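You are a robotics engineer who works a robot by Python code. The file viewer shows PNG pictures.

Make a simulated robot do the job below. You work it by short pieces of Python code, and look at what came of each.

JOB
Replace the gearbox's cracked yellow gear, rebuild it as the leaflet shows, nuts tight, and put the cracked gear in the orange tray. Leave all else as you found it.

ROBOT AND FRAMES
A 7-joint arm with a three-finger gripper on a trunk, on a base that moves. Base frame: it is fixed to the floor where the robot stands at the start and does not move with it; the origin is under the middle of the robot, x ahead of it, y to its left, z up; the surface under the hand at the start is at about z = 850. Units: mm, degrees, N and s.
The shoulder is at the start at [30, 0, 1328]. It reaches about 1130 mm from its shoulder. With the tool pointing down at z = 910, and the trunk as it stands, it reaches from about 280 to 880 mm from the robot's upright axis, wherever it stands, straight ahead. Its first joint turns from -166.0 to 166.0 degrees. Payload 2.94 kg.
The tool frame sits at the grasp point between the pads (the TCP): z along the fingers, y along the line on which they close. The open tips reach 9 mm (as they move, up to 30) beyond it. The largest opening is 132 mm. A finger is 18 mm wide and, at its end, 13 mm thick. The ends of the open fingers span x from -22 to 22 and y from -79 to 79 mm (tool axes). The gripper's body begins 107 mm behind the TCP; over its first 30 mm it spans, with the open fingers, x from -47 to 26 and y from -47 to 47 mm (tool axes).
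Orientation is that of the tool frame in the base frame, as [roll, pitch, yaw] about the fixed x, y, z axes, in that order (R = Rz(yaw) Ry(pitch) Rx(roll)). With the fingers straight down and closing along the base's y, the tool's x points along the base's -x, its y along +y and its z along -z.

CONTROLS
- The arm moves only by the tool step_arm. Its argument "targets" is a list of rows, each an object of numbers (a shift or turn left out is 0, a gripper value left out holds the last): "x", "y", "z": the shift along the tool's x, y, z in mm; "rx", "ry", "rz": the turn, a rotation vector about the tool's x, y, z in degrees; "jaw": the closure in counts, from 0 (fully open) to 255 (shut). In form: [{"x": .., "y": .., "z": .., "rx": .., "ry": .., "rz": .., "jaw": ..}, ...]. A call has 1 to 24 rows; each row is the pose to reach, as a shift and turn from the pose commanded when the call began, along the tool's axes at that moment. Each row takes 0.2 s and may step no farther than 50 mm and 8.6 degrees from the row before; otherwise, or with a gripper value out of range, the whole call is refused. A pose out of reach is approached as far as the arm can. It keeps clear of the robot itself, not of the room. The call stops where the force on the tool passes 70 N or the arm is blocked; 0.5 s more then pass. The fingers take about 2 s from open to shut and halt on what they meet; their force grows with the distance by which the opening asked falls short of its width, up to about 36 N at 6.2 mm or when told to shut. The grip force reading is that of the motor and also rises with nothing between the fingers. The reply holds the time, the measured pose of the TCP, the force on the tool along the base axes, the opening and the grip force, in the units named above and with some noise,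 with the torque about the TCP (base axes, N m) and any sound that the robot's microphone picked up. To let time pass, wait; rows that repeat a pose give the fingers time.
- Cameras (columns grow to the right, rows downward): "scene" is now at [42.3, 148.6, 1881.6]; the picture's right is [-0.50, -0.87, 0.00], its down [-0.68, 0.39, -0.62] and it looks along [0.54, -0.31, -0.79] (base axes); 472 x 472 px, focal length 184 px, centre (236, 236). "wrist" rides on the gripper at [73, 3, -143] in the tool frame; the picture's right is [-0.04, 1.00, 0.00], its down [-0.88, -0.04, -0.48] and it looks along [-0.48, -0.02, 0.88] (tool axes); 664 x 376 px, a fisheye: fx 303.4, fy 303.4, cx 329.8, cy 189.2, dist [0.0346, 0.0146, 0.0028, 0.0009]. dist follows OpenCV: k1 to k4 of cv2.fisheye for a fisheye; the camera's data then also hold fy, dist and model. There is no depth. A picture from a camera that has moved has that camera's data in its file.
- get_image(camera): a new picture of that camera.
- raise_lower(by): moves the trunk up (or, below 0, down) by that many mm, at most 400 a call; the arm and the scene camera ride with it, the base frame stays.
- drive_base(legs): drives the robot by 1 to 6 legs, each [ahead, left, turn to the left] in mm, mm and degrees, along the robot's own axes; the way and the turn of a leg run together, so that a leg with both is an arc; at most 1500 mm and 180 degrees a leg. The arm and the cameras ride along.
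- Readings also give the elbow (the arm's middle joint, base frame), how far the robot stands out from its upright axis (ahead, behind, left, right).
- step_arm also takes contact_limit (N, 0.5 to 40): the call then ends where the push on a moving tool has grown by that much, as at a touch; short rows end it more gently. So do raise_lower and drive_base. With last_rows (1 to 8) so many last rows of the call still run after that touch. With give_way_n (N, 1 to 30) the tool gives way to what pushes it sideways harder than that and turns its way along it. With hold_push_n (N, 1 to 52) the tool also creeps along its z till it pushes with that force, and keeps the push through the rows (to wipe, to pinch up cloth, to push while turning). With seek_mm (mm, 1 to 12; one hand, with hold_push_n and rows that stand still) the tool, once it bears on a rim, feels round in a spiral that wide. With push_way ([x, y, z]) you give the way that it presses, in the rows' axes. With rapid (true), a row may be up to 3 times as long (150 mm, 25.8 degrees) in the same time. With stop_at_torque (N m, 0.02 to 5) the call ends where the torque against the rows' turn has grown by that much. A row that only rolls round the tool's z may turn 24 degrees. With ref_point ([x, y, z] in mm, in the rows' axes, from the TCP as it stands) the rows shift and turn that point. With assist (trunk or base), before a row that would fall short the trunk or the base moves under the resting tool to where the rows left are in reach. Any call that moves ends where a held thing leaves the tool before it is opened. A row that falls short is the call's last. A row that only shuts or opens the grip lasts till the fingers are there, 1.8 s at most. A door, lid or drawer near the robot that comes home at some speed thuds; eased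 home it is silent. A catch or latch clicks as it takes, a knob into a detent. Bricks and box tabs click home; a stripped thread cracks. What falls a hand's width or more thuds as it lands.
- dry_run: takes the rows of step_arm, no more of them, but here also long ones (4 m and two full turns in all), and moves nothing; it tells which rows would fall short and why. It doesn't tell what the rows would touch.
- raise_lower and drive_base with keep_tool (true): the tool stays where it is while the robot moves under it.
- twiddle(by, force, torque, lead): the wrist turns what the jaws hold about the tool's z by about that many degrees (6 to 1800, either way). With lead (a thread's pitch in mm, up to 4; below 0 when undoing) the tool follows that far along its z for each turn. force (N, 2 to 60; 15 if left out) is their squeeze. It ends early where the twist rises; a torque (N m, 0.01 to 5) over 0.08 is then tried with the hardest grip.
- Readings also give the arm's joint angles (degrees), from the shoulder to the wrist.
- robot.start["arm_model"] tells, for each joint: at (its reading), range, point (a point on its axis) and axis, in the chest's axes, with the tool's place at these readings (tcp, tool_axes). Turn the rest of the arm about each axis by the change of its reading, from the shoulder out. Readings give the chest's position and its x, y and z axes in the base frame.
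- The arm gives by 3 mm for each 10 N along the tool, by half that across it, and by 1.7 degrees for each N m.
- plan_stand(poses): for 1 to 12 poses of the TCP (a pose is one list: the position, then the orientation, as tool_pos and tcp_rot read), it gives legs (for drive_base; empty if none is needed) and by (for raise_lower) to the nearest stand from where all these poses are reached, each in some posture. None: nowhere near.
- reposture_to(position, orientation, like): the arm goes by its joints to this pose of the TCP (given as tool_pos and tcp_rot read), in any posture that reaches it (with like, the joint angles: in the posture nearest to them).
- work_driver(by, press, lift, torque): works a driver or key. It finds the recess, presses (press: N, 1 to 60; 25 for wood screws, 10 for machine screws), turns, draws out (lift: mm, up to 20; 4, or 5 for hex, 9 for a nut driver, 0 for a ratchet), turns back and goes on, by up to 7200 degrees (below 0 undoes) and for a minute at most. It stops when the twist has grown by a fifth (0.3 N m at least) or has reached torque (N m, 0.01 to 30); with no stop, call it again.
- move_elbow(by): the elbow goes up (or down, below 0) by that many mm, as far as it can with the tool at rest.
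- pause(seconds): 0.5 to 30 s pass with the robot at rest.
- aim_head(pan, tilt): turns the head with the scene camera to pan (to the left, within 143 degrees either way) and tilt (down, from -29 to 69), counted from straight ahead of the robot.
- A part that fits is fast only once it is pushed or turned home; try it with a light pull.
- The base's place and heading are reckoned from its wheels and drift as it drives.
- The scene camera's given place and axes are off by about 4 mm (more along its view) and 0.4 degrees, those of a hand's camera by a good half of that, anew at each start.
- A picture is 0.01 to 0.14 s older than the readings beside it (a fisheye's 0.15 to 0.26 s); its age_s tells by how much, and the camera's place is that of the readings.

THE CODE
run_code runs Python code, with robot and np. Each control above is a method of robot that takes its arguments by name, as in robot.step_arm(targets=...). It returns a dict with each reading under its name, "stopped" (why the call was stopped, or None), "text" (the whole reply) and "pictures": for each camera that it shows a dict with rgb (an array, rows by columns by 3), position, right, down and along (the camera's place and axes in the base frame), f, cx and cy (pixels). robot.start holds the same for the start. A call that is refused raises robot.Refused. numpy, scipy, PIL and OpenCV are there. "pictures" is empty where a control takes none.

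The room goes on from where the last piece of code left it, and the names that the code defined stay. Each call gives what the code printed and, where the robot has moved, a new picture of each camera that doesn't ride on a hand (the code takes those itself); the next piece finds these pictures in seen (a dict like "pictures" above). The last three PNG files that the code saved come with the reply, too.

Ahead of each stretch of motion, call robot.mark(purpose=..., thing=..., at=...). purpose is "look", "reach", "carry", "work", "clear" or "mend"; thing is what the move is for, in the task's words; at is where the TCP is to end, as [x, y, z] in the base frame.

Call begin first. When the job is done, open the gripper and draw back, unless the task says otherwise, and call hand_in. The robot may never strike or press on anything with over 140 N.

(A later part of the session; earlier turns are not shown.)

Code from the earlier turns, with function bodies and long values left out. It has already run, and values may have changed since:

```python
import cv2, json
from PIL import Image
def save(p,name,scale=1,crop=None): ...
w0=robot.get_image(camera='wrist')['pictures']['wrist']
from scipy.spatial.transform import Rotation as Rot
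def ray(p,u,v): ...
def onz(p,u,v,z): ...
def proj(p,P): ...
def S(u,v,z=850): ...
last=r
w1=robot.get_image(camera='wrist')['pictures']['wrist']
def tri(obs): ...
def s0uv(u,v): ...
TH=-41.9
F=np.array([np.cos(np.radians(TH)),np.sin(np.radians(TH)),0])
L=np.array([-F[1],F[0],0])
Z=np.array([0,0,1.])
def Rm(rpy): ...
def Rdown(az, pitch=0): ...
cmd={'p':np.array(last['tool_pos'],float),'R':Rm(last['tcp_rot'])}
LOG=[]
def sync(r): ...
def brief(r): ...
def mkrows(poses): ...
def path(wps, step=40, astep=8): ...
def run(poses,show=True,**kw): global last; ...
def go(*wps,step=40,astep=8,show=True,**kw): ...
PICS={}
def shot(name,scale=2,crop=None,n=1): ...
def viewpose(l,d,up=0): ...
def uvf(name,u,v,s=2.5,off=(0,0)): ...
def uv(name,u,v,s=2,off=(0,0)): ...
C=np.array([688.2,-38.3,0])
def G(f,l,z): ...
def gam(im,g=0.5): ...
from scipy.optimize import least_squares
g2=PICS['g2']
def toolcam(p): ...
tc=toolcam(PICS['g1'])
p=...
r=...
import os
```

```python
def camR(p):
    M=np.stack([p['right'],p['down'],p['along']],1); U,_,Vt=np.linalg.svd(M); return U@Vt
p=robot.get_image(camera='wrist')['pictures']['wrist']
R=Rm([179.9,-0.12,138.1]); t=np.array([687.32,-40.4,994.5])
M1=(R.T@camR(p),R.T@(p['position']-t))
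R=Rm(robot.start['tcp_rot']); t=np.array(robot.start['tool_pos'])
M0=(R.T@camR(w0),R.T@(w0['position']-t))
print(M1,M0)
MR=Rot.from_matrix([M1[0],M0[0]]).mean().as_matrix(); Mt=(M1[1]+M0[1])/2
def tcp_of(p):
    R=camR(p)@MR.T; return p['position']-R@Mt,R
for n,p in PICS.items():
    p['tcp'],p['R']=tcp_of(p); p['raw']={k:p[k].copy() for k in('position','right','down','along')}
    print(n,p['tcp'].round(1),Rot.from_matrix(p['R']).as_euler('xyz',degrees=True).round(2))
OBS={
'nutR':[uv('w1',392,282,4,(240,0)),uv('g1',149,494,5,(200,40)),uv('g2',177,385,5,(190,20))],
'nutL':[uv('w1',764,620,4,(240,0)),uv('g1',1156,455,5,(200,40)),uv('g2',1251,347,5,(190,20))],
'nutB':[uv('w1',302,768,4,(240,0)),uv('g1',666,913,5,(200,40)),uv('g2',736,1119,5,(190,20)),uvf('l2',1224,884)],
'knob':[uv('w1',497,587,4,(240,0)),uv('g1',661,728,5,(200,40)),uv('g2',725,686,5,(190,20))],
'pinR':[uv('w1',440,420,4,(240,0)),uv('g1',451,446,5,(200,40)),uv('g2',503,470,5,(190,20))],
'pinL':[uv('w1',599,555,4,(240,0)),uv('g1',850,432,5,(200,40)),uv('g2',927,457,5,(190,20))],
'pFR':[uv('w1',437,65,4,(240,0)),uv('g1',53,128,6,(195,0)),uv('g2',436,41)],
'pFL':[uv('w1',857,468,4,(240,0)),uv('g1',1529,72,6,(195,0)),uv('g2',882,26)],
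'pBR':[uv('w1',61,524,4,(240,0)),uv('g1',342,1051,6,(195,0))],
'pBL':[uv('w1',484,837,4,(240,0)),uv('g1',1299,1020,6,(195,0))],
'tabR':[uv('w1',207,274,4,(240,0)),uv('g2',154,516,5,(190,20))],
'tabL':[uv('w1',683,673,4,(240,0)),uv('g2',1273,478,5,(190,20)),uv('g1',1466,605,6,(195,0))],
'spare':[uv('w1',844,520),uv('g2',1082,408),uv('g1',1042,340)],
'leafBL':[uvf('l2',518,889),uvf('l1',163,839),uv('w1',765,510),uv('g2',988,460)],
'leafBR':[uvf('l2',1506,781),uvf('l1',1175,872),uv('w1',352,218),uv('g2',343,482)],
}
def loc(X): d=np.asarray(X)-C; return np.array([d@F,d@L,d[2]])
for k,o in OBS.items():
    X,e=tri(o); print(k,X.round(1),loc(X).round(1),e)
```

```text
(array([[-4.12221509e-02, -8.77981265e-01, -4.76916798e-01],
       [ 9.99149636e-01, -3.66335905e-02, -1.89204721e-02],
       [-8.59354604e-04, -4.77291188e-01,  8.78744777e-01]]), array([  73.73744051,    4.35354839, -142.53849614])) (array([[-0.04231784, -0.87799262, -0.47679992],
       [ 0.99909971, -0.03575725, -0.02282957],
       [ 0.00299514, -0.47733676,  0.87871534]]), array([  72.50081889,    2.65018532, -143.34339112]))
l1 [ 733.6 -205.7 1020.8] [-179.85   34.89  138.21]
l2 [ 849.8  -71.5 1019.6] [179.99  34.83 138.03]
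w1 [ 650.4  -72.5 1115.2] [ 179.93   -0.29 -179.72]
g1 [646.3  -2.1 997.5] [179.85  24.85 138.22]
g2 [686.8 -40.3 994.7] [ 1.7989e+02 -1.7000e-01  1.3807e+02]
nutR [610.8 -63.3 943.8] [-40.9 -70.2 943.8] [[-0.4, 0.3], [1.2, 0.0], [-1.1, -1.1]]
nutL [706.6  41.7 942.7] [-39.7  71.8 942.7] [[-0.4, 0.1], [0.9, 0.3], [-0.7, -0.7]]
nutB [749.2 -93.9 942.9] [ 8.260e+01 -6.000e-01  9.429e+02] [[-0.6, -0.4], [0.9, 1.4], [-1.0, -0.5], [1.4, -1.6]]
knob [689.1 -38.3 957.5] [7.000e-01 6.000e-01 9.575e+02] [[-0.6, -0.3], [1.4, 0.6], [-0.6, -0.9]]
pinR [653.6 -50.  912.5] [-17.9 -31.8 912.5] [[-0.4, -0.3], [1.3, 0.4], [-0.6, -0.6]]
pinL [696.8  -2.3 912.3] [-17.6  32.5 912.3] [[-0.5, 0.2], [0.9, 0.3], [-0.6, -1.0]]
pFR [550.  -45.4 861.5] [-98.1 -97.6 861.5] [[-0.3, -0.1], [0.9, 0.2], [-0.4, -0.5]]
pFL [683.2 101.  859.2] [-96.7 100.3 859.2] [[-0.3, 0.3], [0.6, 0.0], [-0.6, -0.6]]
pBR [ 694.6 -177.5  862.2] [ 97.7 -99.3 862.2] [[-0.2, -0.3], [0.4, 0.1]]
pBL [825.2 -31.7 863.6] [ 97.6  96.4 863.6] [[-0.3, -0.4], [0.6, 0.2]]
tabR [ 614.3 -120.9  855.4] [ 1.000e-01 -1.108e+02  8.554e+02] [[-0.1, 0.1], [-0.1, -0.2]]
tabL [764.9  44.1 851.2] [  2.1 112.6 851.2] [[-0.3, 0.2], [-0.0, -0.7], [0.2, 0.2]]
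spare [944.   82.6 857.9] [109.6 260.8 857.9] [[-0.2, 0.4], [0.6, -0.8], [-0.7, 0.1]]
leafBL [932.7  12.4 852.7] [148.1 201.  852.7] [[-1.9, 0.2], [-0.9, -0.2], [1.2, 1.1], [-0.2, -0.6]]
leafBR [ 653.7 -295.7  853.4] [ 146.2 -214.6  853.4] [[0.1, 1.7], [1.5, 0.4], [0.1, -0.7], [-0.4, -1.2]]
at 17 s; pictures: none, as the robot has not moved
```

```python
def cyl_hit(o,c,r):
    # near hit of pixel ray with vertical cylinder about c
    p,u,v=o; d=ray(p,u,v); q=p['position']-np.array([c[0],c[1],0])
    a=d[0]**2+d[1]**2; b=2*(q[0]*d[0]+q[1]*d[1]); cc=q[0]**2+q[1]**2-r*r
    t=(-b-np.sqrt(b*b-4*a*cc))/(2*a); return p['position']+t*d
def axis_dist(o,c):
    p,u,v=o; d=ray(p,u,v); q=np.array([c[0],c[1],0])-p['position']; n=np.array([-d[1],d[0],0]); n/=np.linalg.norm(n)
    t=(q[:2]@d[:2])/(d[:2]@d[:2]); return round(float(q@n),1),round(float((p['position']+t*d)[2]),1)
g=lambda u,v: uv('g1',u,v,6,(195,0))
c0=np.array([688.9,-38.5]); cR=np.array([610.8,-63.3]); cL=np.array([706.6,41.7])
print('knob',axis_dist(g(648,1080),c0),axis_dist(g(998,1080),c0))
print('hub',axis_dist(g(704,900),c0),axis_dist(g(929,890),c0))
print('nut',axis_dist(g(104,805),cR),axis_dist(g(322,790),cR),axis_dist(g(1300,745),cL),axis_dist(g(1522,755),cL))
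print('nutstem',axis_dist(g(1312,670),cL),axis_dist(g(1440,632),cL))
print('lug',axis_dist(g(160,660),cR),axis_dist(g(1440,595),cL))
for r in (68,70):
    print(r,[cyl_hit(g(820,v),c0,r)[2].round(1) for v in (280,337,370,424,447)])
print('hubz',[cyl_hit(g(818,v),c0,14)[2].round(1) for v in (817,880)],'knobz',[cyl_hit(g(818,v),c0,20)[2].round(1) for v in (940,1003)])
for z in (912,915,918): print(z,[ np.linalg.norm(onz(*uv('g2',u,v,5,(190,20)),z)[:2]-c0).round(1) for u,v in [(720,98),(250,550),(1190,540),(720,900),(720,925)]])
def draw(name,circles,out,scale,crop,gm=0.55,pts=None,lines=None):
    p=PICS[name]; im=gam(p['rgb'],gm)[crop[1]:crop[3],crop[0]:crop[2]]; im=cv2.resize(im,None,fx=scale,fy=scale,interpolation=cv2.INTER_CUBIC)
    def px(P): return (proj(p,np.array(P,float))-crop[:2]+.5)*scale-.5
    for c in circles:
        a=np.linspace(0,2*np.pi,73); P=np.stack([c[0][0]+c[1]*np.cos(a),c[0][1]+c[1]*np.sin(a),a*0+c[2]],1)
        for u,v in px(P): cv2.circle(im,(int(round(u)),int(round(v))),1,c[3] if len(c)>3 else (0,255,0),-1)
    if pts is not None:
        for u,v in px(pts): cv2.drawMarker(im,(int(round(u)),int(round(v))),(255,0,255),cv2.MARKER_CROSS,9,1)
    Image.fromarray(im).save(out)
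pR=[653.6,-50]; pL=[696.8,-2.3]
draw('g1',[(c0,69,912,(255,0,0)),(c0,57.5,912,(255,0,0)),(c0,69,917),(pR,19.4,912,(255,255,0)),(pL,25,912,(255,255,0)),(c0,20.5,957.5),(cR,12.5,943),(cL,12.5,943)],'d.png',6,(195,0,465,215))
```

```text
knob (23.0, 952.9) (-21.6, 954.4)
hub (16.4, 920.1) (-14.9, 919.3)
nut (13.6, 945.3) (-11.2, 932.7) (12.6, 929.7) (-12.3, 943.8)
nutstem (8.3, 916.7) (-8.9, 918.3)
lug (13.0, 918.2) (-10.7, 911.8)
68 [np.float64(867.6), np.float64(884.1), np.float64(892.9), np.float64(906.1), np.float64(911.3)]
70 [np.float64(871.6), np.float64(887.8), np.float64(896.4), np.float64(909.4), np.float64(914.6)]
hubz [np.float64(917.5), np.float64(929.4)] knobz [np.float64(945.6), np.float64(955.8)]
912 [np.float64(72.0), np.float64(74.0), np.float64(75.5), np.float64(59.0), np.float64(64.1)]
915 [np.float64(72.0), np.float64(73.1), np.float64(74.6), np.float64(57.3), np.float64(62.2)]
918 [np.float64(72.0), np.float64(72.2), np.float64(73.7), np.float64(55.5), np.float64(60.4)]
at 17 s; pictures: d.png
```

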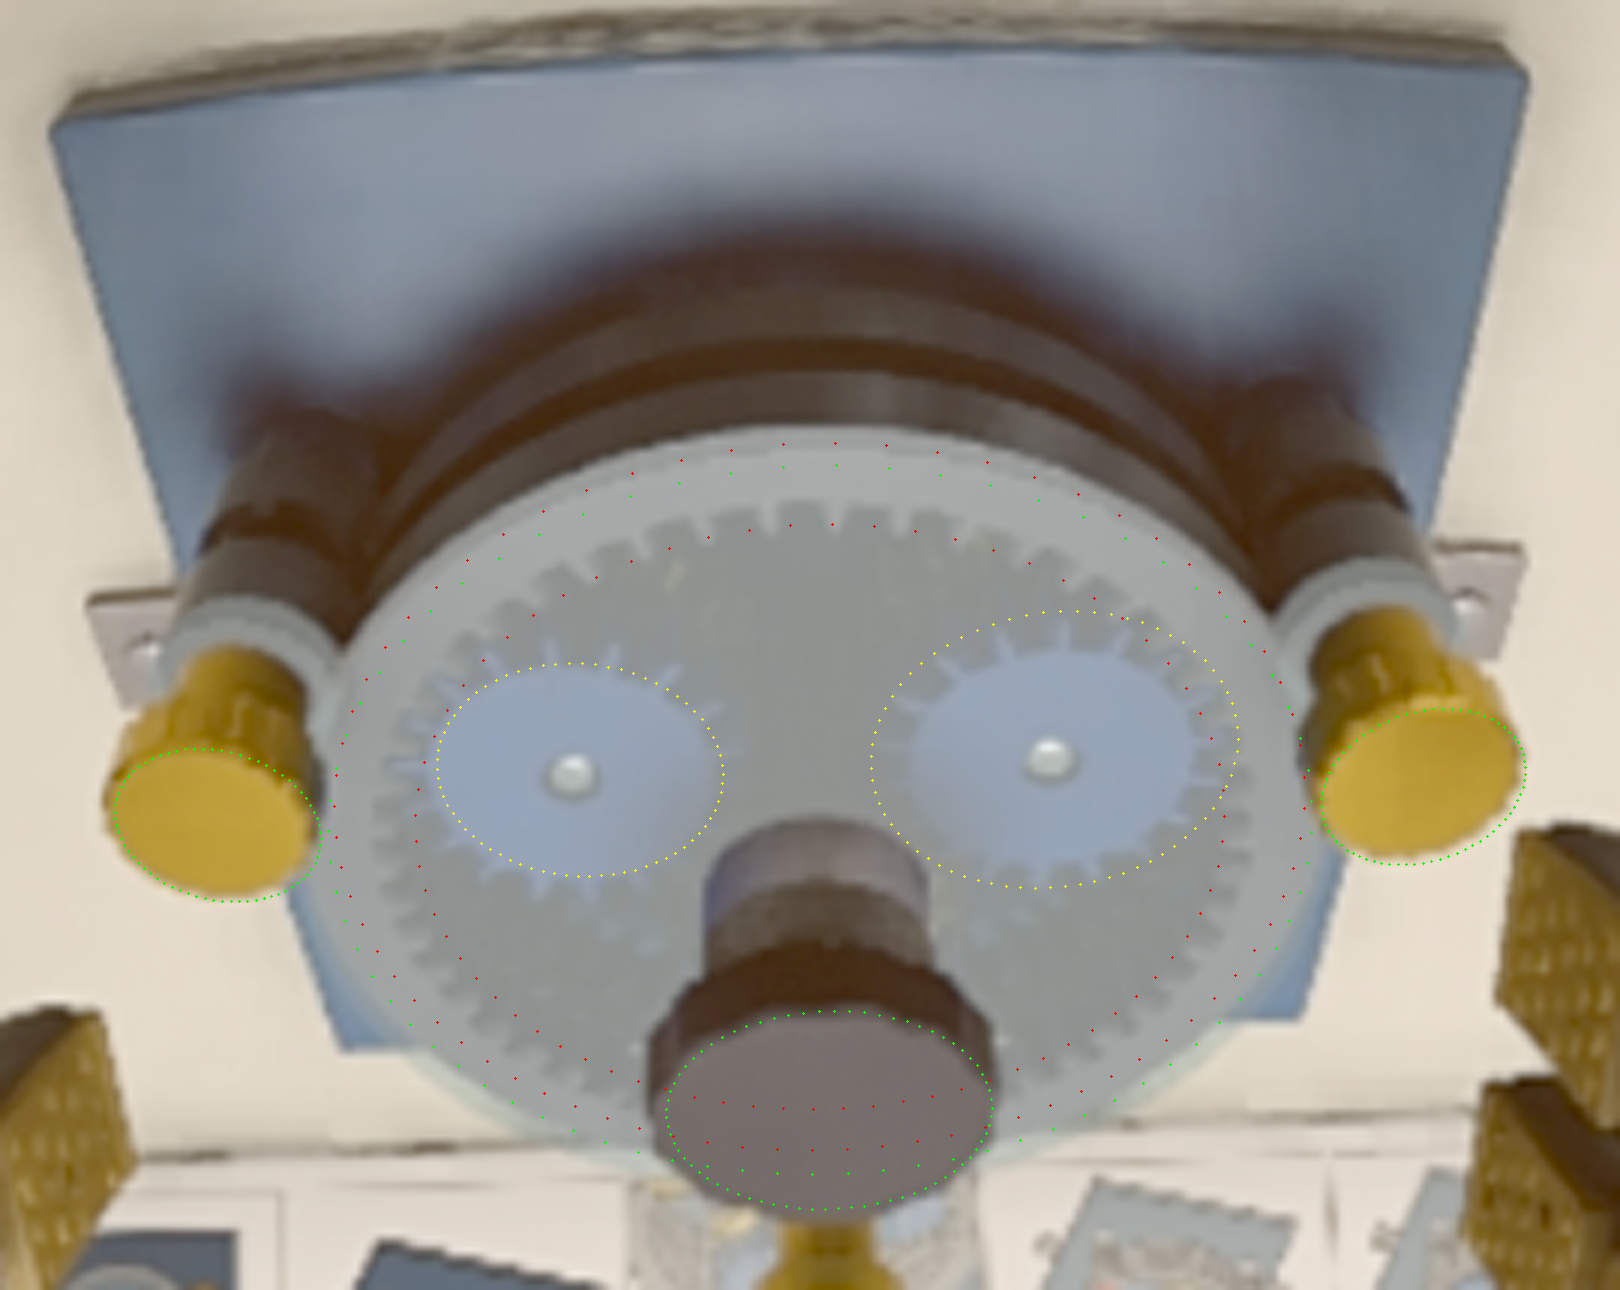

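```python
import time
Mt=Mt+np.array([-0.9,0.9,0])
for n,p in PICS.items(): p['tcp'],p['R']=tcp_of(p)
def shot(name,scale=2,crop=None,n=6,gm=1,wait=0.6,resync=False):
    time.sleep(wait)
    ps=[robot.get_image(camera='wrist')['pictures']['wrist'] for _ in range(n)]
    p=dict(ps[-1]); p['rgb']=np.mean([q['rgb'] for q in ps],0).round().astype(np.uint8)
    p['tcp'],p['R']=tcp_of(p); PICS[name]=p
    if scale: save(gam(p['rgb'],gm),name+'.png',scale,crop)
    print(name,'camTCP',loc(p['tcp']).round(2),'cmd',loc(cmd['p']).round(2),'rot',Rot.from_matrix(p['R']).as_euler('xyz',degrees=True).round(2))
    if resync: cmd['p'],cmd['R']=p['tcp'].copy(),p['R'].copy()
    return p
def here(wait=0.5):
    time.sleep(wait); p=robot.get_image(camera='wrist')['pictures']['wrist']; return tcp_of(p)
def resync(wait=0.5): cmd['p'],cmd['R']=here(wait)
def tipz(op): return 30-84.4+np.sqrt(84.4**2-(op/2-10.3)**2)
def feel(s=0.6):
    global last
    r=robot.pause(seconds=s); last=r; f=np.array(r['mean force']); t=np.array(r['ft_torque'])
    print('force f,l,z',np.round([f@F,f@L,f[2]],2),'torque',np.round([t@F,t@L,t[2]],2),'open',r['opening'],'gf',r['finger_force'],'pos',loc(r['tool_pos']).round(1))
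    if 'sound' in r['text'] : print(r['text'])
    return f
resync(0.1); print(loc(cmd['p']))
print(loc(onz(*uv('g2',725,686,5,(190,20)),957.5)))
robot.mark(purpose='reach',thing='handwheel',at=G(0.6,0,973).round().tolist())
go((G(0.6,0,973),Rdown(TH),135),step=12)
p=shot('h1',4,(190,60,470,300),gm=0.7)
```

```text
[-7.61732401e-01 -1.88334158e+00  9.94096863e+02]
[  1.37302235   0.95858773 957.5       ]
t 19.2 pos [688.7, -39.7, 974.5] rot [-179.6, 0.4, 138.0] F [-0.1, 1.2, 0.0] T [0.02, 0.01, -0.01] open 61.7 gf 0.0 stop None
  q [40.1, 46.3, -5.9, 121.2, -0.8, 17.8, 2.9]
  >> joints allow a turn about the tool's z of: [170.0, -170.0]
h1 camTCP [-1.2000e-01 -6.9000e-01  9.7525e+02] cmd [6.00e-01 0.00e+00 9.73e+02] rot [-179.72    0.37  138.01]
at 19 s; pictures: scene, h1.png
```

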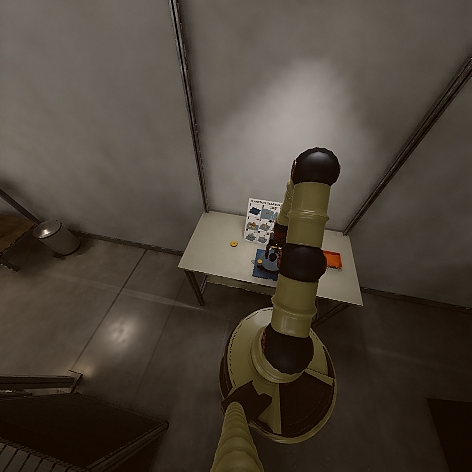

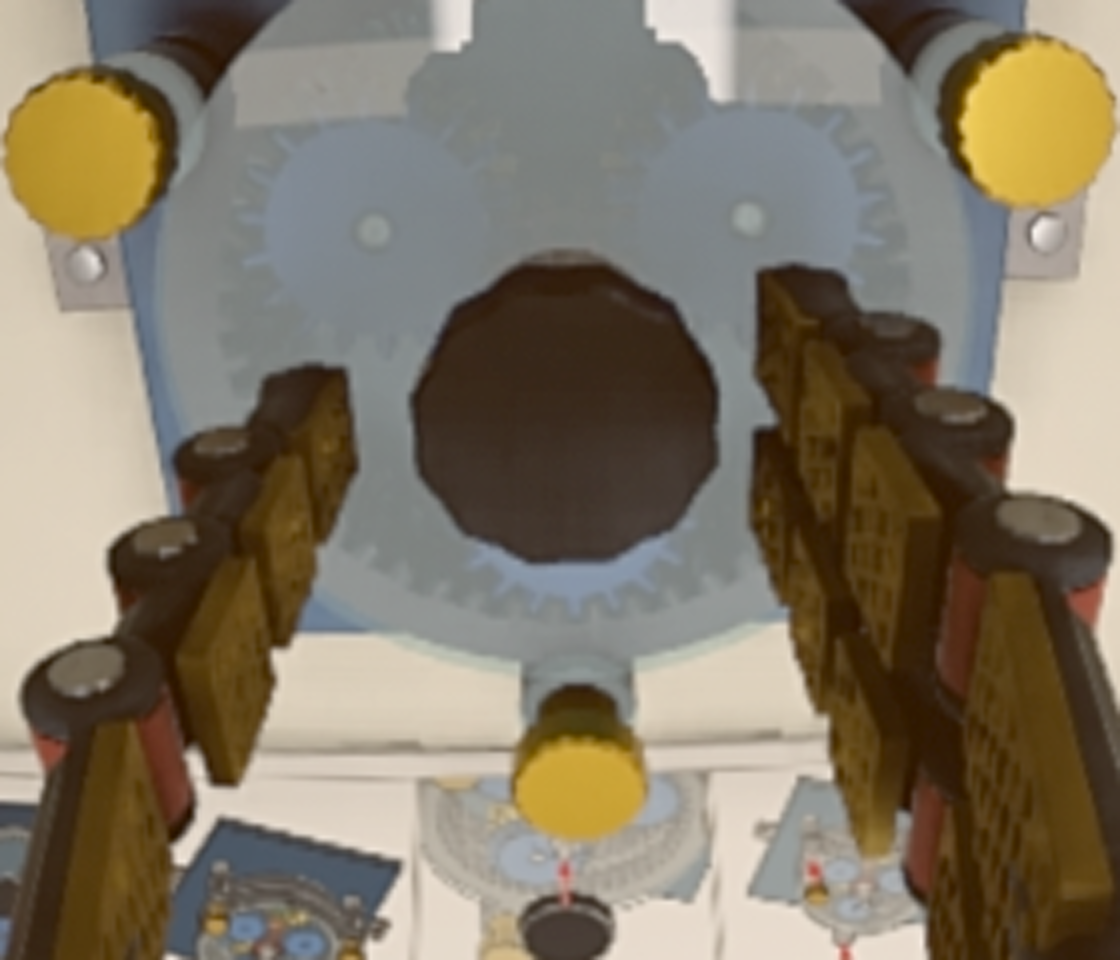

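```python
h1=PICS['h1']; tc=toolcam(h1)
for (u,v,y) in [(345,370,-31),(357,468,-31),(757,272,31),(757,372,31),(755,432,31),(752,525,31)]:
    _,a,b=uv('h1',u,v,4,(190,60)); d=ray(tc,a,b); print((tc['position']+d*(y-tc['position'][1])/d[1]).round(1))
def circfit(obs,z):
    P=np.array([loc(onz(*o,z))[:2] for o in obs]); A=np.c_[2*P,np.ones(len(P))]; s=np.linalg.lstsq(A,(P**2).sum(1),rcond=None)[0]
    r=np.sqrt(s[2]+s[0]**2+s[1]**2); return s[:2].round(2),round(r,2),np.abs(np.linalg.norm(P-s[:2],axis=1)-r).max().round(2)
hh=lambda u,v: uv('h1',u,v,4,(190,60))
print(circfit([hh(413,412),hh(421,478),hh(464,537),hh(530,565),hh(610,562),hh(675,531),hh(714,470),hh(718,405)],957.5))
for n,(u,v) in dict(R=(83,157),L=(1036,123),B=(581,791)).items(): print(n,loc(onz(*hh(u,v),943)).round(1))
for k in ('nutR','nutL','nutB'): print(k,loc(onz(*OBS[k][2],943)).round(1),loc(onz(*OBS[k][0],943)).round(1))
```

```text
[  7.3 -31.   26. ]
[ -9.1 -31.   25.7]
[19.2 31.  28.7]
[ 4.1 31.  26.5]
[-5.9 31.  26.7]
[-22.2  31.   26.5]
(array([1.54, 1.12]), np.float64(22.58), np.float64(0.32))
R [-42.1 -70.  943. ]
L [-41.3  72.9 943. ]
B [8.26e+01 6.00e-01 9.43e+02]
nutR [-40.  -69.9 943. ] [-41.4 -70.  943. ]
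nutL [-39.3  72.3 943. ] [-40.1  71.9 943. ]
nutB [8.31e+01 2.00e-01 9.43e+02] [8.26e+01 2.00e-01 9.43e+02]
at 19 s; pictures: none, as the robot has not moved
```

```python
Mt=Mt+np.array([0.5,0,0])
for n,p in PICS.items(): p['tcp'],p['R']=tcp_of(p)
def D(f=0,l=0,z=0): return cmd['p']+f*F+l*L+z*Z
def J(op): return float(np.clip(np.interp(op,[0,62,75,131.9],[255,135,110,0]),0,255))
go((D(0.8,1.8,-0.7),None,150),(None,None,255))
feel()
p=shot('h2',4,(190,60,470,300),gm=0.7,wait=0.3)
```

```text
t 20.7 pos [691.2, -38.1, 973.6] rot [-179.7, 0.0, 138.2] F [0.3, 0.2, -0.4] T [0.0, 0.03, 0.02] open 43.9 gf 34.8 stop None
  q [39.9, 46.5, -5.8, 120.8, -0.7, 18.3, 3.0]
  >> joints allow a turn about the tool's z of: [170.0, -170.0]
force f,l,z [0.07 0.1  0.53] torque [-0.02  0.01 -0.02] open 43.9 gf 34.1 pos [  2.1   2.2 973.6]
h2 camTCP [ 4.3000e-01 -4.3000e-01  9.7353e+02] cmd [  1.4   1.8 972.3] rot [-1.7975e+02 -4.0000e-02  1.3803e+02]
at 21 s; pictures: scene, h2.png
```

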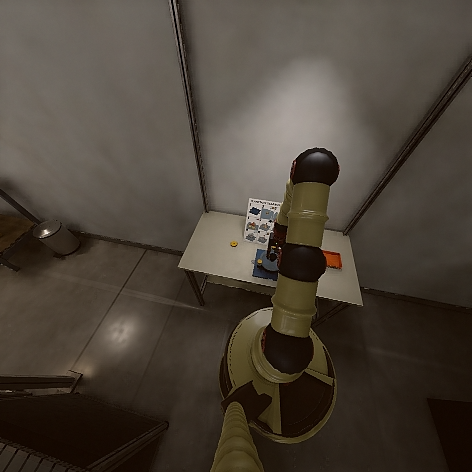

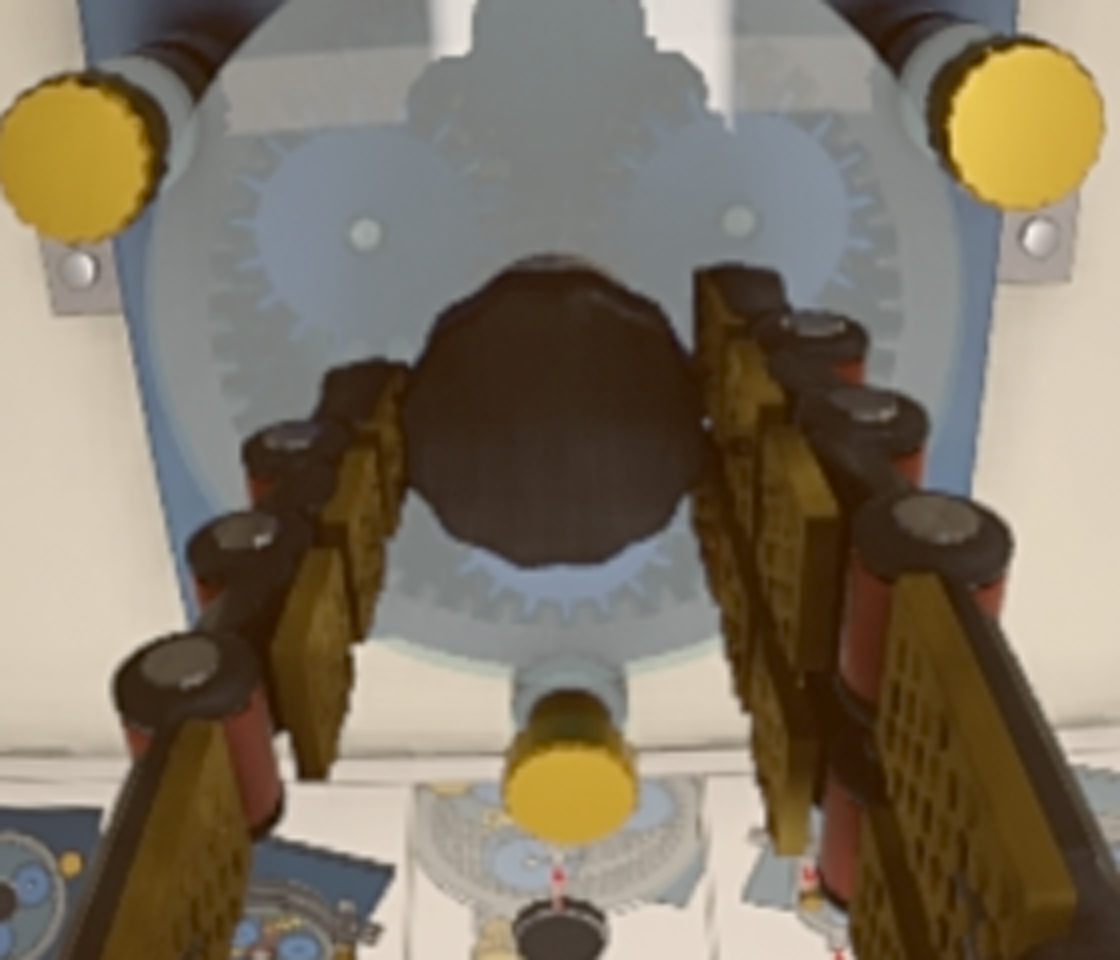

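```python
REC={}
REC['hw_grip']=(cmd['p'].copy(),cmd['R'].copy())
robot.mark(purpose='work',thing='handwheel',at=D(z=12).round().tolist())
go((D(z=12),None,255),step=2)
p=shot('h3',4,(190,60,470,300),gm=0.7,wait=0.3)
```

```text
t 22.9 pos [690.8, -37.6, 986.5] rot [-179.7, 0.0, 138.2] F [0.6, 0.5, -0.3] T [-0.01, 0.02, 0.0] open 43.9 gf 34.3 stop None
  q [39.9, 45.1, -6.1, 121.3, -0.7, 19.4, 3.0]
  >> joints allow a turn about the tool's z of: [170.0, -170.0]
  >> heard: pop
h3 camTCP [6.0000e-01 1.0600e+00 9.8591e+02] cmd [  1.4   1.8 984.3] rot [-1.7971e+02 -6.0000e-02  1.3795e+02]
at 23 s; pictures: scene, h3.png
```

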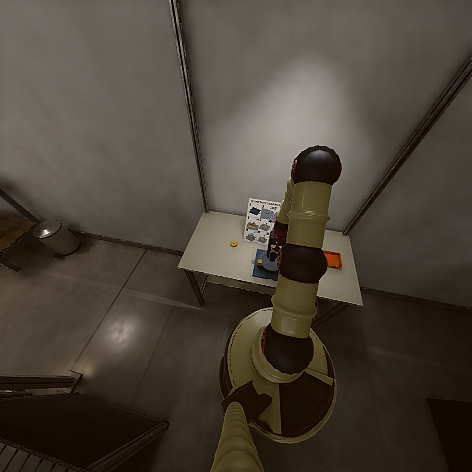

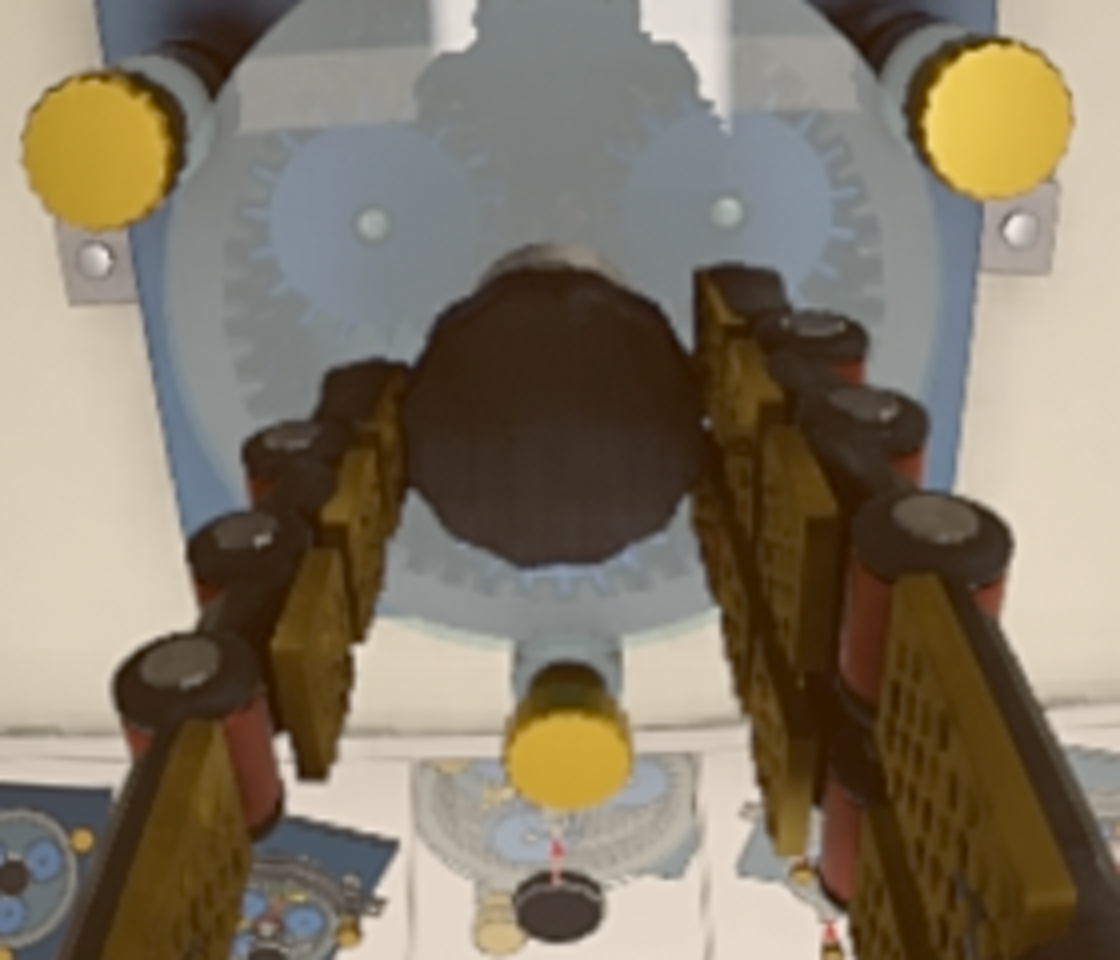

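```python
robot.mark(purpose='carry',thing='handwheel',at=G(-90,-340,894).round().tolist())
go((D(z=14),None,None,14),(D(z=36),None,None,22),(G(-25,-90,1025),None),(G(-75,-270,975),None),(G(-90,-340,925),None),(G(-90,-340,903),None,None,12),(G(-90,-340,895),None,None,4))
feel()
p=shot('h4',2,gm=0.8,wait=0.1)
```

```text
t 26.7 pos [395.4, -231.6, 899.5] rot [-179.7, 0.0, 138.2] F [0.4, -0.1, 0.1] T [0.02, -0.01, -0.03] open 43.9 gf 34.7 stop None
  q [79.3, 53.1, 0.6, 112.1, -0.7, 13.8, -36.3]
  >> joints allow a turn about the tool's z of: [210.0, -130.0]
force f,l,z [-0.39 -0.15 -0.22] torque [-0.01  0.01 -0.04] open 43.9 gf 33.9 pos [ -89.  -339.1  899.6]
h4 camTCP [ -90.02 -340.49  898.12] cmd [ -90. -340.  895.] rot [-1.7984e+02 -4.0000e-02  1.3805e+02]
at 27 s; pictures: scene, h4.png
```

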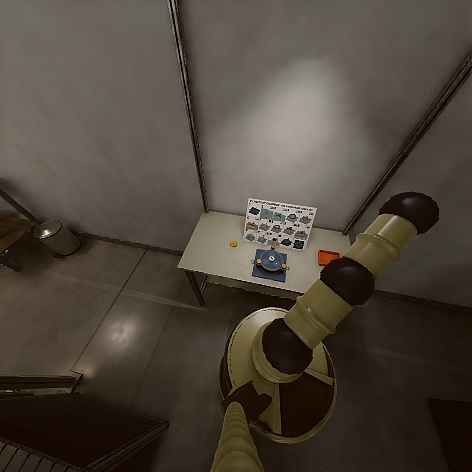

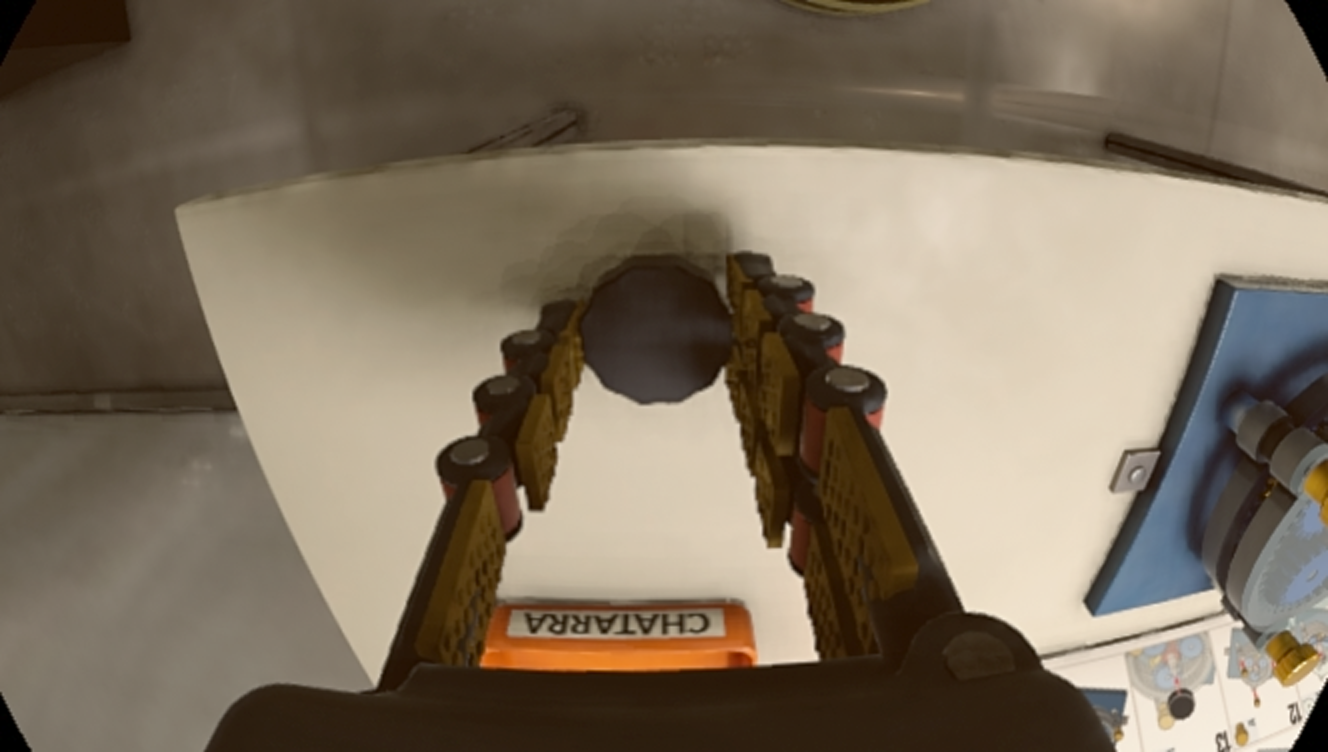

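```python
def meas(wait=0.4):
    p,R=here(wait)
    return p,R
def touch(dz,lim=2.5,step=1.2,**kw):
    return go((D(z=-dz),None),step=step,contact_limit=lim,**kw)
cmd['R']=Rm([-179.75,0,138.1]); cmd['p']=G(-89.7,-340,898.5)
touch(14)
feel()
p=shot('h5',0,wait=0.1)
```

```text
t 30.3 pos [394.7, -230.5, 885.1] rot [-179.7, 0.0, 138.2] F [-0.3, -0.3, 2.0] T [0.01, 0.01, 0.02] open 43.9 gf 34.0 stop stopped in row 12: the force on the tool changed by as much as was asked; the commanded pose now lies on the row's line, as far along as the tool got
  q [79.3, 54.5, 1.1, 111.0, -0.7, 12.9, -36.4]
  >> joints allow a turn about the tool's z of: [210.0, -130.0]
  >> stopped in row 12: the force on the tool changed by as much as was asked; the commanded pose now lies on the row's line, as far along as the tool got
force f,l,z [ 0.14 -0.24  2.35] torque [ 0.02 -0.02  0.03] open 43.9 gf 34.3 pos [ -90.1 -339.1  885.1]
h5 camTCP [ -90.86 -340.17  885.11] cmd [ -90.1  -339.07  885.1 ] rot [-1.7984e+02 -1.3000e-01  1.3800e+02]
at 31 s; pictures: scene
```

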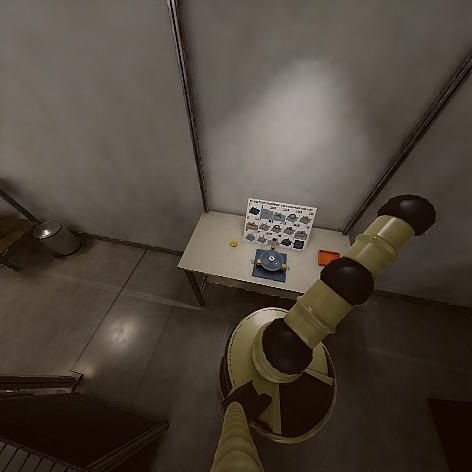

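```python
import re
def run(poses,show=True,**kw):
    global last
    for k in range(0,len(poses),24):
        ch=poses[k:k+24]
        r=robot.step_arm(targets=mkrows(ch),**kw); last=r; LOG.append(r['text'])
        if 'hold_push_n' in kw or 'give_way_n' in kw:
            sync(r)
            if r['stopped']: break
        elif r['stopped']:
            m=re.search(r'row (\d+)',r['stopped'])
            if m and "row's line" in r['stopped']:
                i=int(m.group(1))-1
                a=(cmd['p'],cmd['R']) if i==0 else ch[i-1][:2]; b=ch[i][:2]
                d=b[0]-a[0]; rv=Rot.from_matrix(a[1].T@b[1]).as_rotvec()
                s=(np.array(r['tool_pos'])-a[0])@d/(d@d) if d@d>1e-6 else 0
                s2=s
                if rv@rv>1e-6 and d@d<1: s2=Rot.from_matrix(a[1].T@Rm(r['tcp_rot'])).as_rotvec()@rv/(rv@rv); s=s2
                cmd['p']=a[0]+s*d; cmd['R']=a[1]@Rot.from_rotvec(rv*s2).as_matrix()
            else: sync(r)
            break
        else: cmd['p'],cmd['R']=ch[-1][0].copy(),ch[-1][1].copy()
    if show: brief(r)
    return r
def brief(r):
    f=np.array(r['ft_force']); t=np.array(r['ft_torque'])
    print('t',r['t'],'pos',loc(r['tool_pos']).round(1).tolist(),'cmd',loc(cmd['p']).round(1).tolist(),'rot',r['tcp_rot'],'F',np.round([f@F,f@L,f[2]],1).tolist(),'T',np.round([t@F,t@L,t[2]],2).tolist(),'open',r['opening'],'gf',r['finger_force'],'q',r['joint angles'])
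    known=('t:','tool_pos','tcp_rot','ft_force:','ft_torque:','opening','finger_force','joint angles','elbow','trunk travel','robot x','stands out','chest','head pan','joints allow')
    for l in r['text'].split('\n'):
        if not l.startswith(known): print('  >>',l)
np.set_printoptions(suppress=True)
cmd['R']=Rm([-179.75,0,138.1]); cmd['p']=G(-89.7,-340,885.1)
REC['hw_table']=(cmd['p'].copy(),cmd['R'].copy())
robot.mark(purpose='clear',thing='handwheel',at=D(z=40).round().tolist())
go((None,None,135),show=False)
go((D(z=40),None),show=False)
NUT={'R':(-41.0,-70.0),'L':(-40.2,72.0),'B':(82.6,0.4)}
robot.mark(purpose='reach',thing='front right nut',at=G(*NUT['R'],982).round().tolist())
go((G(-70,-230,990),Rdown(TH),160),(G(-45,-100,995),None,165),(G(*NUT['R'],982),None,165))
p=shot('n1',2,gm=0.7); save(gam(p['rgb'],0.7),'n1c.png',5,(250,80,520,280))
```

```text
t 34.9 pos [-42.2, -69.2, 980.5] cmd [-41.0, -70.0, 982.0] rot [-179.9, 0.0, 138.1] F [0.4, -0.3, 0.2] T [-0.05, 0.02, -0.01] open 46.2 gf 0.0 q [48.6, 38.5, 3.7, 122.6, 0.0, 14.9, -6.4]
n1 camTCP [-41.94 -70.54 980.9 ] cmd [-41. -70. 982.] rot [180.    -0.05 138.07]
at 35 s; pictures: scene, n1.png, n1c.png
```

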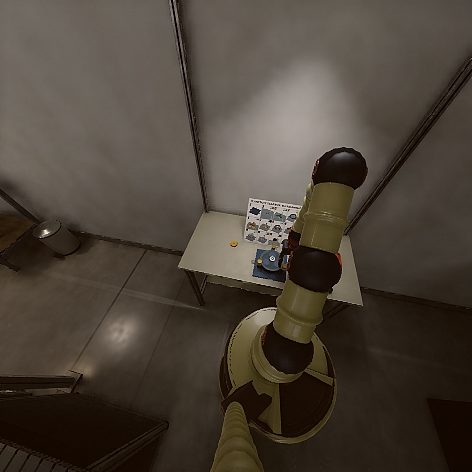

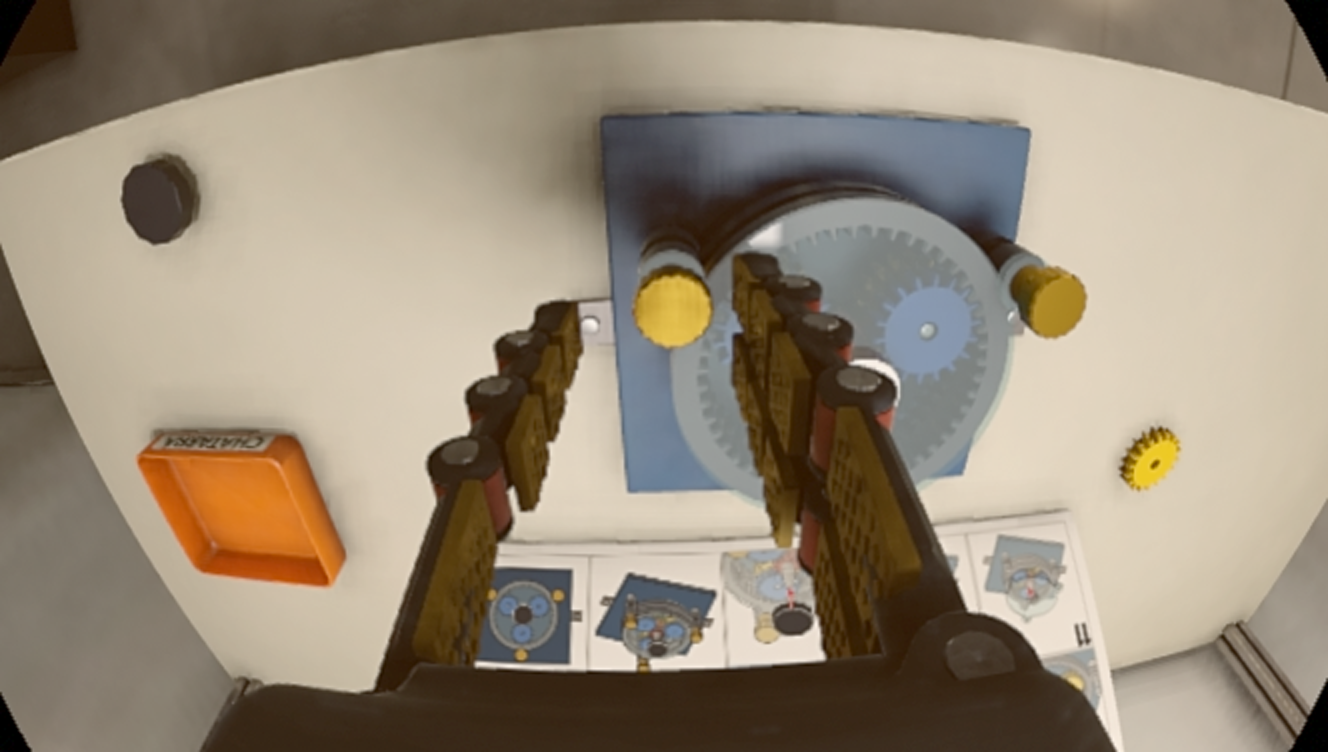

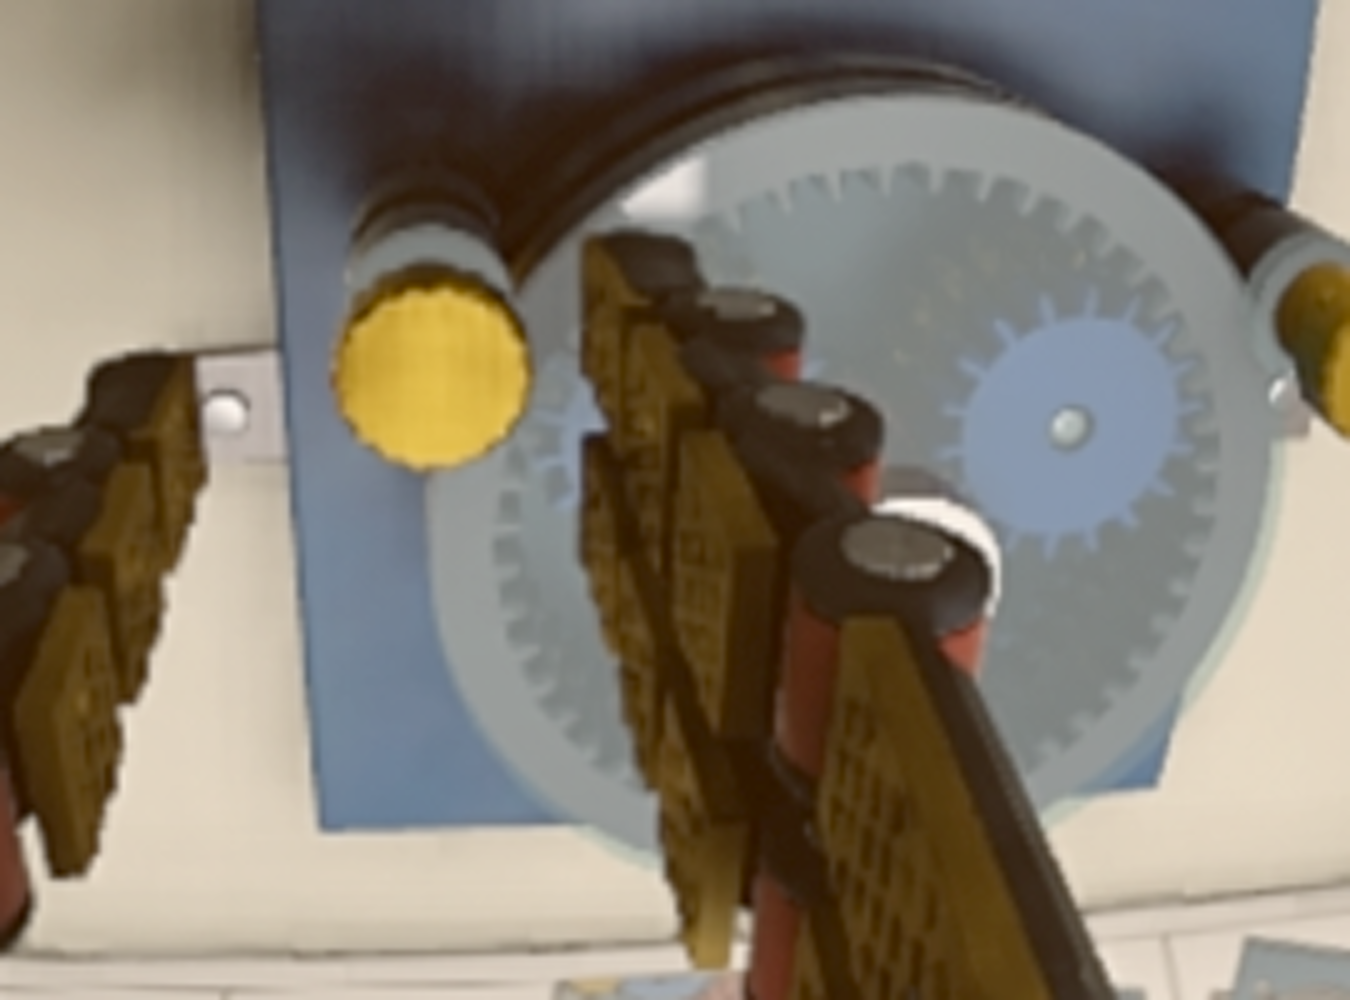

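```python
from scipy.ndimage import map_coordinates
def W3(q): q=np.asarray(q,float); return C+q[...,0:1]*F+q[...,1:2]*L+q[...,2:3]*Z
def samp(im,uvs):
    return np.stack([map_coordinates(im[...,k],[uvs[...,1],uvs[...,0]],order=1,mode='nearest') for k in range(3)],-1)
def moved(p,x):
    q=dict(p); Rr=Rot.from_rotvec(np.radians(x[3:6])).as_matrix()
    q['position']=p['position']+x[0]*F+x[1]*L+x[2]*Z
    for k in('right','down','along'): q[k]=Rr@p[k]
    return q
def edges(p,P,Pout,test,rng=3.5,chan=None):
    # P: points on the edge, Pout: the same a little outward. gives ok, uv, normal
    im=p['rgb'].astype(float); a=proj(p,P); return a
def isblue(c): return (c[...,2]>c[...,0]*1.12)&(c[...,2]>35)
def istable(c): return (c[...,0]>110)&(c[...,2]>0.62*c[...,0])&(c[...,2]<0.95*c[...,0])
def isyel(c): return (c[...,0]>90)&(c[...,2]<0.42*c[...,0])&(c[...,1]>0.6*c[...,0])
def findedge(p,P,T,O,test,feat,rng=3.5):
    im=p['rgb'].astype(float); a=proj(p,P); t=proj(p,P+0.5*T)-a; n=np.stack([-t[:,1],t[:,0]],1); n/=np.linalg.norm(n,axis=1)[:,None]
    n*=np.sign(((proj(p,P+0.5*O)-a)*n).sum(1))[:,None]
    s=np.arange(-rng-2.5,rng+2.51,0.25); U=a[:,None]+s[None,:,None]*n[:,None]; col=samp(im,U); v=feat(col)
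    g=v[:,:-6]-v[:,6:]; sg=s[3:-3]; g=np.where(np.abs(sg)[None]<=rng,g,-1e9); i=g.argmax(1); k=np.arange(len(P))
    ic=i+3; lo=np.clip(ic-8,0,len(s)-1); hi=np.clip(ic+8,0,len(s)-1)
    ok=test(col[k,lo],col[k,hi])&(a[:,0]>8)&(a[:,0]<655)&(a[:,1]>6)&(a[:,1]<325)&(np.abs(sg[i])<rng-0.2)
    pos=np.zeros(len(P))
    for m in k:
        j0,j1=max(ic[m]-6,0),min(ic[m]+6,len(s)-1); d=np.clip(-np.diff(v[m,j0:j1+1]),0,None); sm=(s[j0:j1]+s[j0+1:j1+1])/2
        pos[m]=(d*sm).sum()/max(d.sum(),1e-9)
    return ok,a+pos[:,None]*n,n
PL=dict(f=0.,l=0.,a=0.,hf=98.,hl=98.,z=861.)
def plate_pts(PL,sides,ts):
    a=np.radians(PL['a']); ex=np.array([np.cos(a),np.sin(a),0]); ey=np.array([-ex[1],ex[0],0]); c=np.array([PL['f'],PL['l'],PL['z']])
    O=np.array([ex,-ex,ey,-ey])[sides]; T=np.array([ey,ey,ex,ex])[sides]; h=np.array([PL['hf'],PL['hf'],PL['hl'],PL['hl']])[sides]
    P=c+O*h[:,None]+T*ts[:,None]; w=lambda V:V[:,0:1]*F+V[:,1:2]*L
    return W3(P),w(T),w(O)
def plate_obs(p,rng=3.5):
    ts=np.tile(np.linspace(-94,94,63),4); sides=np.repeat(np.arange(4),63); P,T,O=plate_pts(PL,sides,ts)
    ok,U,n=findedge(p,P,T,O,lambda i,o:isblue(i)&istable(o),lambda c:-c[...,0],rng)
    ok&=(((p['position']-P)*O).sum(1)<0)&~((sides>=2)&(np.abs(ts)<15))
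    return sides[ok],ts[ok],U[ok],n[ok]
def circ_pts(c,r,z,a):
    O=np.cos(a)[:,None]*F+np.sin(a)[:,None]*L; T=-np.sin(a)[:,None]*F+np.cos(a)[:,None]*L
    return W3([c[0],c[1],z])+r*O,T,O
def nut_obs(p,c,z,r=12.2,rng=4):
    a=np.linspace(0,2*np.pi,60,endpoint=False); P,T,O=circ_pts(c,r,z,a)
    ok,U,n=findedge(p,P,T,O,lambda i,o:isyel(i)&(~isyel(o)|(o[...,0]<0.7*i[...,0])),lambda c:c[...,0]+c[...,1]-2*c[...,2],rng)
    return a[ok],U[ok],n[ok]
names=['w1','g1','g2','h1','h2','h3','n1','h4']
NP={k:list(v) for k,v in NUT.items()}; NZ=943.; NR=12.2
X={n:np.zeros(6) for n in names}
for it in range(3):
    ob={n:(plate_obs(moved(PICS[n],X[n])),{k:nut_obs(moved(PICS[n],X[n]),NP[k],NZ,NR) for k in NP}) for n in names}
    def unpack(x):
        pl=dict(zip(['f','l','a','hf','hl','z'],x[:6])); npp={k:x[6+2*i:8+2*i] for i,k in enumerate('RLB')}
        return pl,npp,x[12],x[13],{n:x[14+6*i:20+6*i] for i,n in enumerate(names)}
    def res(x,split=False):
        pl,npp,nz,nr,XX=unpack(x); out=[]; info={}
        for n in names:
            q=moved(PICS[n],XX[n]); (sd,ts,U,nn),no=ob[n]
            e=((proj(q,plate_pts(pl,sd,ts)[0])-U)*nn).sum(1) if len(sd) else np.zeros(0); out.append(e/0.5); info[n]=[len(e),e.std().round(2) if len(e) else 0]
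            for k,(a,U,nn) in no.items():
                if len(a)>8:
                    e=((proj(q,circ_pts(npp[k],nr,nz,a)[0])-U)*nn).sum(1); out.append(e/1.0); info[n]+=[len(e),np.median(np.abs(e)).round(2)]
            out.append(XX[n]/np.array([1,1,1,.15,.15,.15]))
        return info if split else np.concatenate(out)
    x0=np.r_[[PL[k] for k in ['f','l','a','hf','hl','z']],NP['R'],NP['L'],NP['B'],NZ,NR,np.concatenate([X[n] for n in names])]
    s=least_squares(res,x0,loss='soft_l1'); PL,NP,NZ,NR,X=unpack(s.x)
print({k:round(v,2) for k,v in PL.items()},{k:v.round(2) for k,v in NP.items()},NZ,NR)
inf=res(s.x,True)
for n in names: print(n,X[n].round(2),[float(v) for v in inf[n]],loc(tcp_of(moved(PICS[n],X[n]))[0]).round(2))
```

```text
{'f': np.float64(0.19), 'l': np.float64(1.24), 'a': np.float64(-0.47), 'hf': np.float64(98.73), 'hl': np.float64(98.74), 'z': np.float64(863.43)} {'R': array([-41.09, -69.27]), 'L': array([-40.08,  73.03]), 'B': array([82.45,  0.85])} 943.1984177000398 12.477432893660993
w1 [ 1.16 -0.97 -1.23  0.39 -0.13  0.  ] [136.0, 0.12, 33.0, 0.19, 60.0, 0.22, 60.0, 0.23] [  -4.24  -51.63 1114.1 ]
g1 [ 0.13  1.56  0.25 -0.03 -0.17  0.05] [86.0, 0.14, 53.0, 0.2, 56.0, 0.25, 55.0, 0.55] [-55.38  -0.08 997.9 ]
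g2 [-1.78  0.22  0.51 -0.02 -0.25 -0.04] [105.0, 0.14, 60.0, 0.2, 60.0, 0.19, 60.0, 0.15] [ -1.39  -2.74 995.49]
h1 [ 0.92 -0.2  -1.41  0.12 -0.16  0.01] [78.0, 0.12, 60.0, 0.23, 60.0, 0.25, 59.0, 0.24] [  1.4   -0.4  973.89]
h2 [ 0.37  1.21  0.18  0.07 -0.22  0.02] [87.0, 0.11, 60.0, 0.24, 60.0, 0.23, 60.0, 0.21] [  1.07   1.3  973.84]
h3 [-0.92  0.03 -0.9   0.09 -0.24  0.08] [102.0, 0.14, 60.0, 0.25, 60.0, 0.2, 60.0, 0.18] [ -0.02   1.78 985.13]
n1 [-0.96 -3.43  1.95 -0.1  -0.01 -0.11] [86.0, 0.18, 60.0, 0.22, 57.0, 0.24] [-42.71 -74.27 982.96]
h4 [ 0.36 -0.    0.56  0.01 -0.15 -0.06] [31.0, 0.1] [ -89.4  -340.3   898.81]
at 35 s; pictures: none, as the robot has not moved
```

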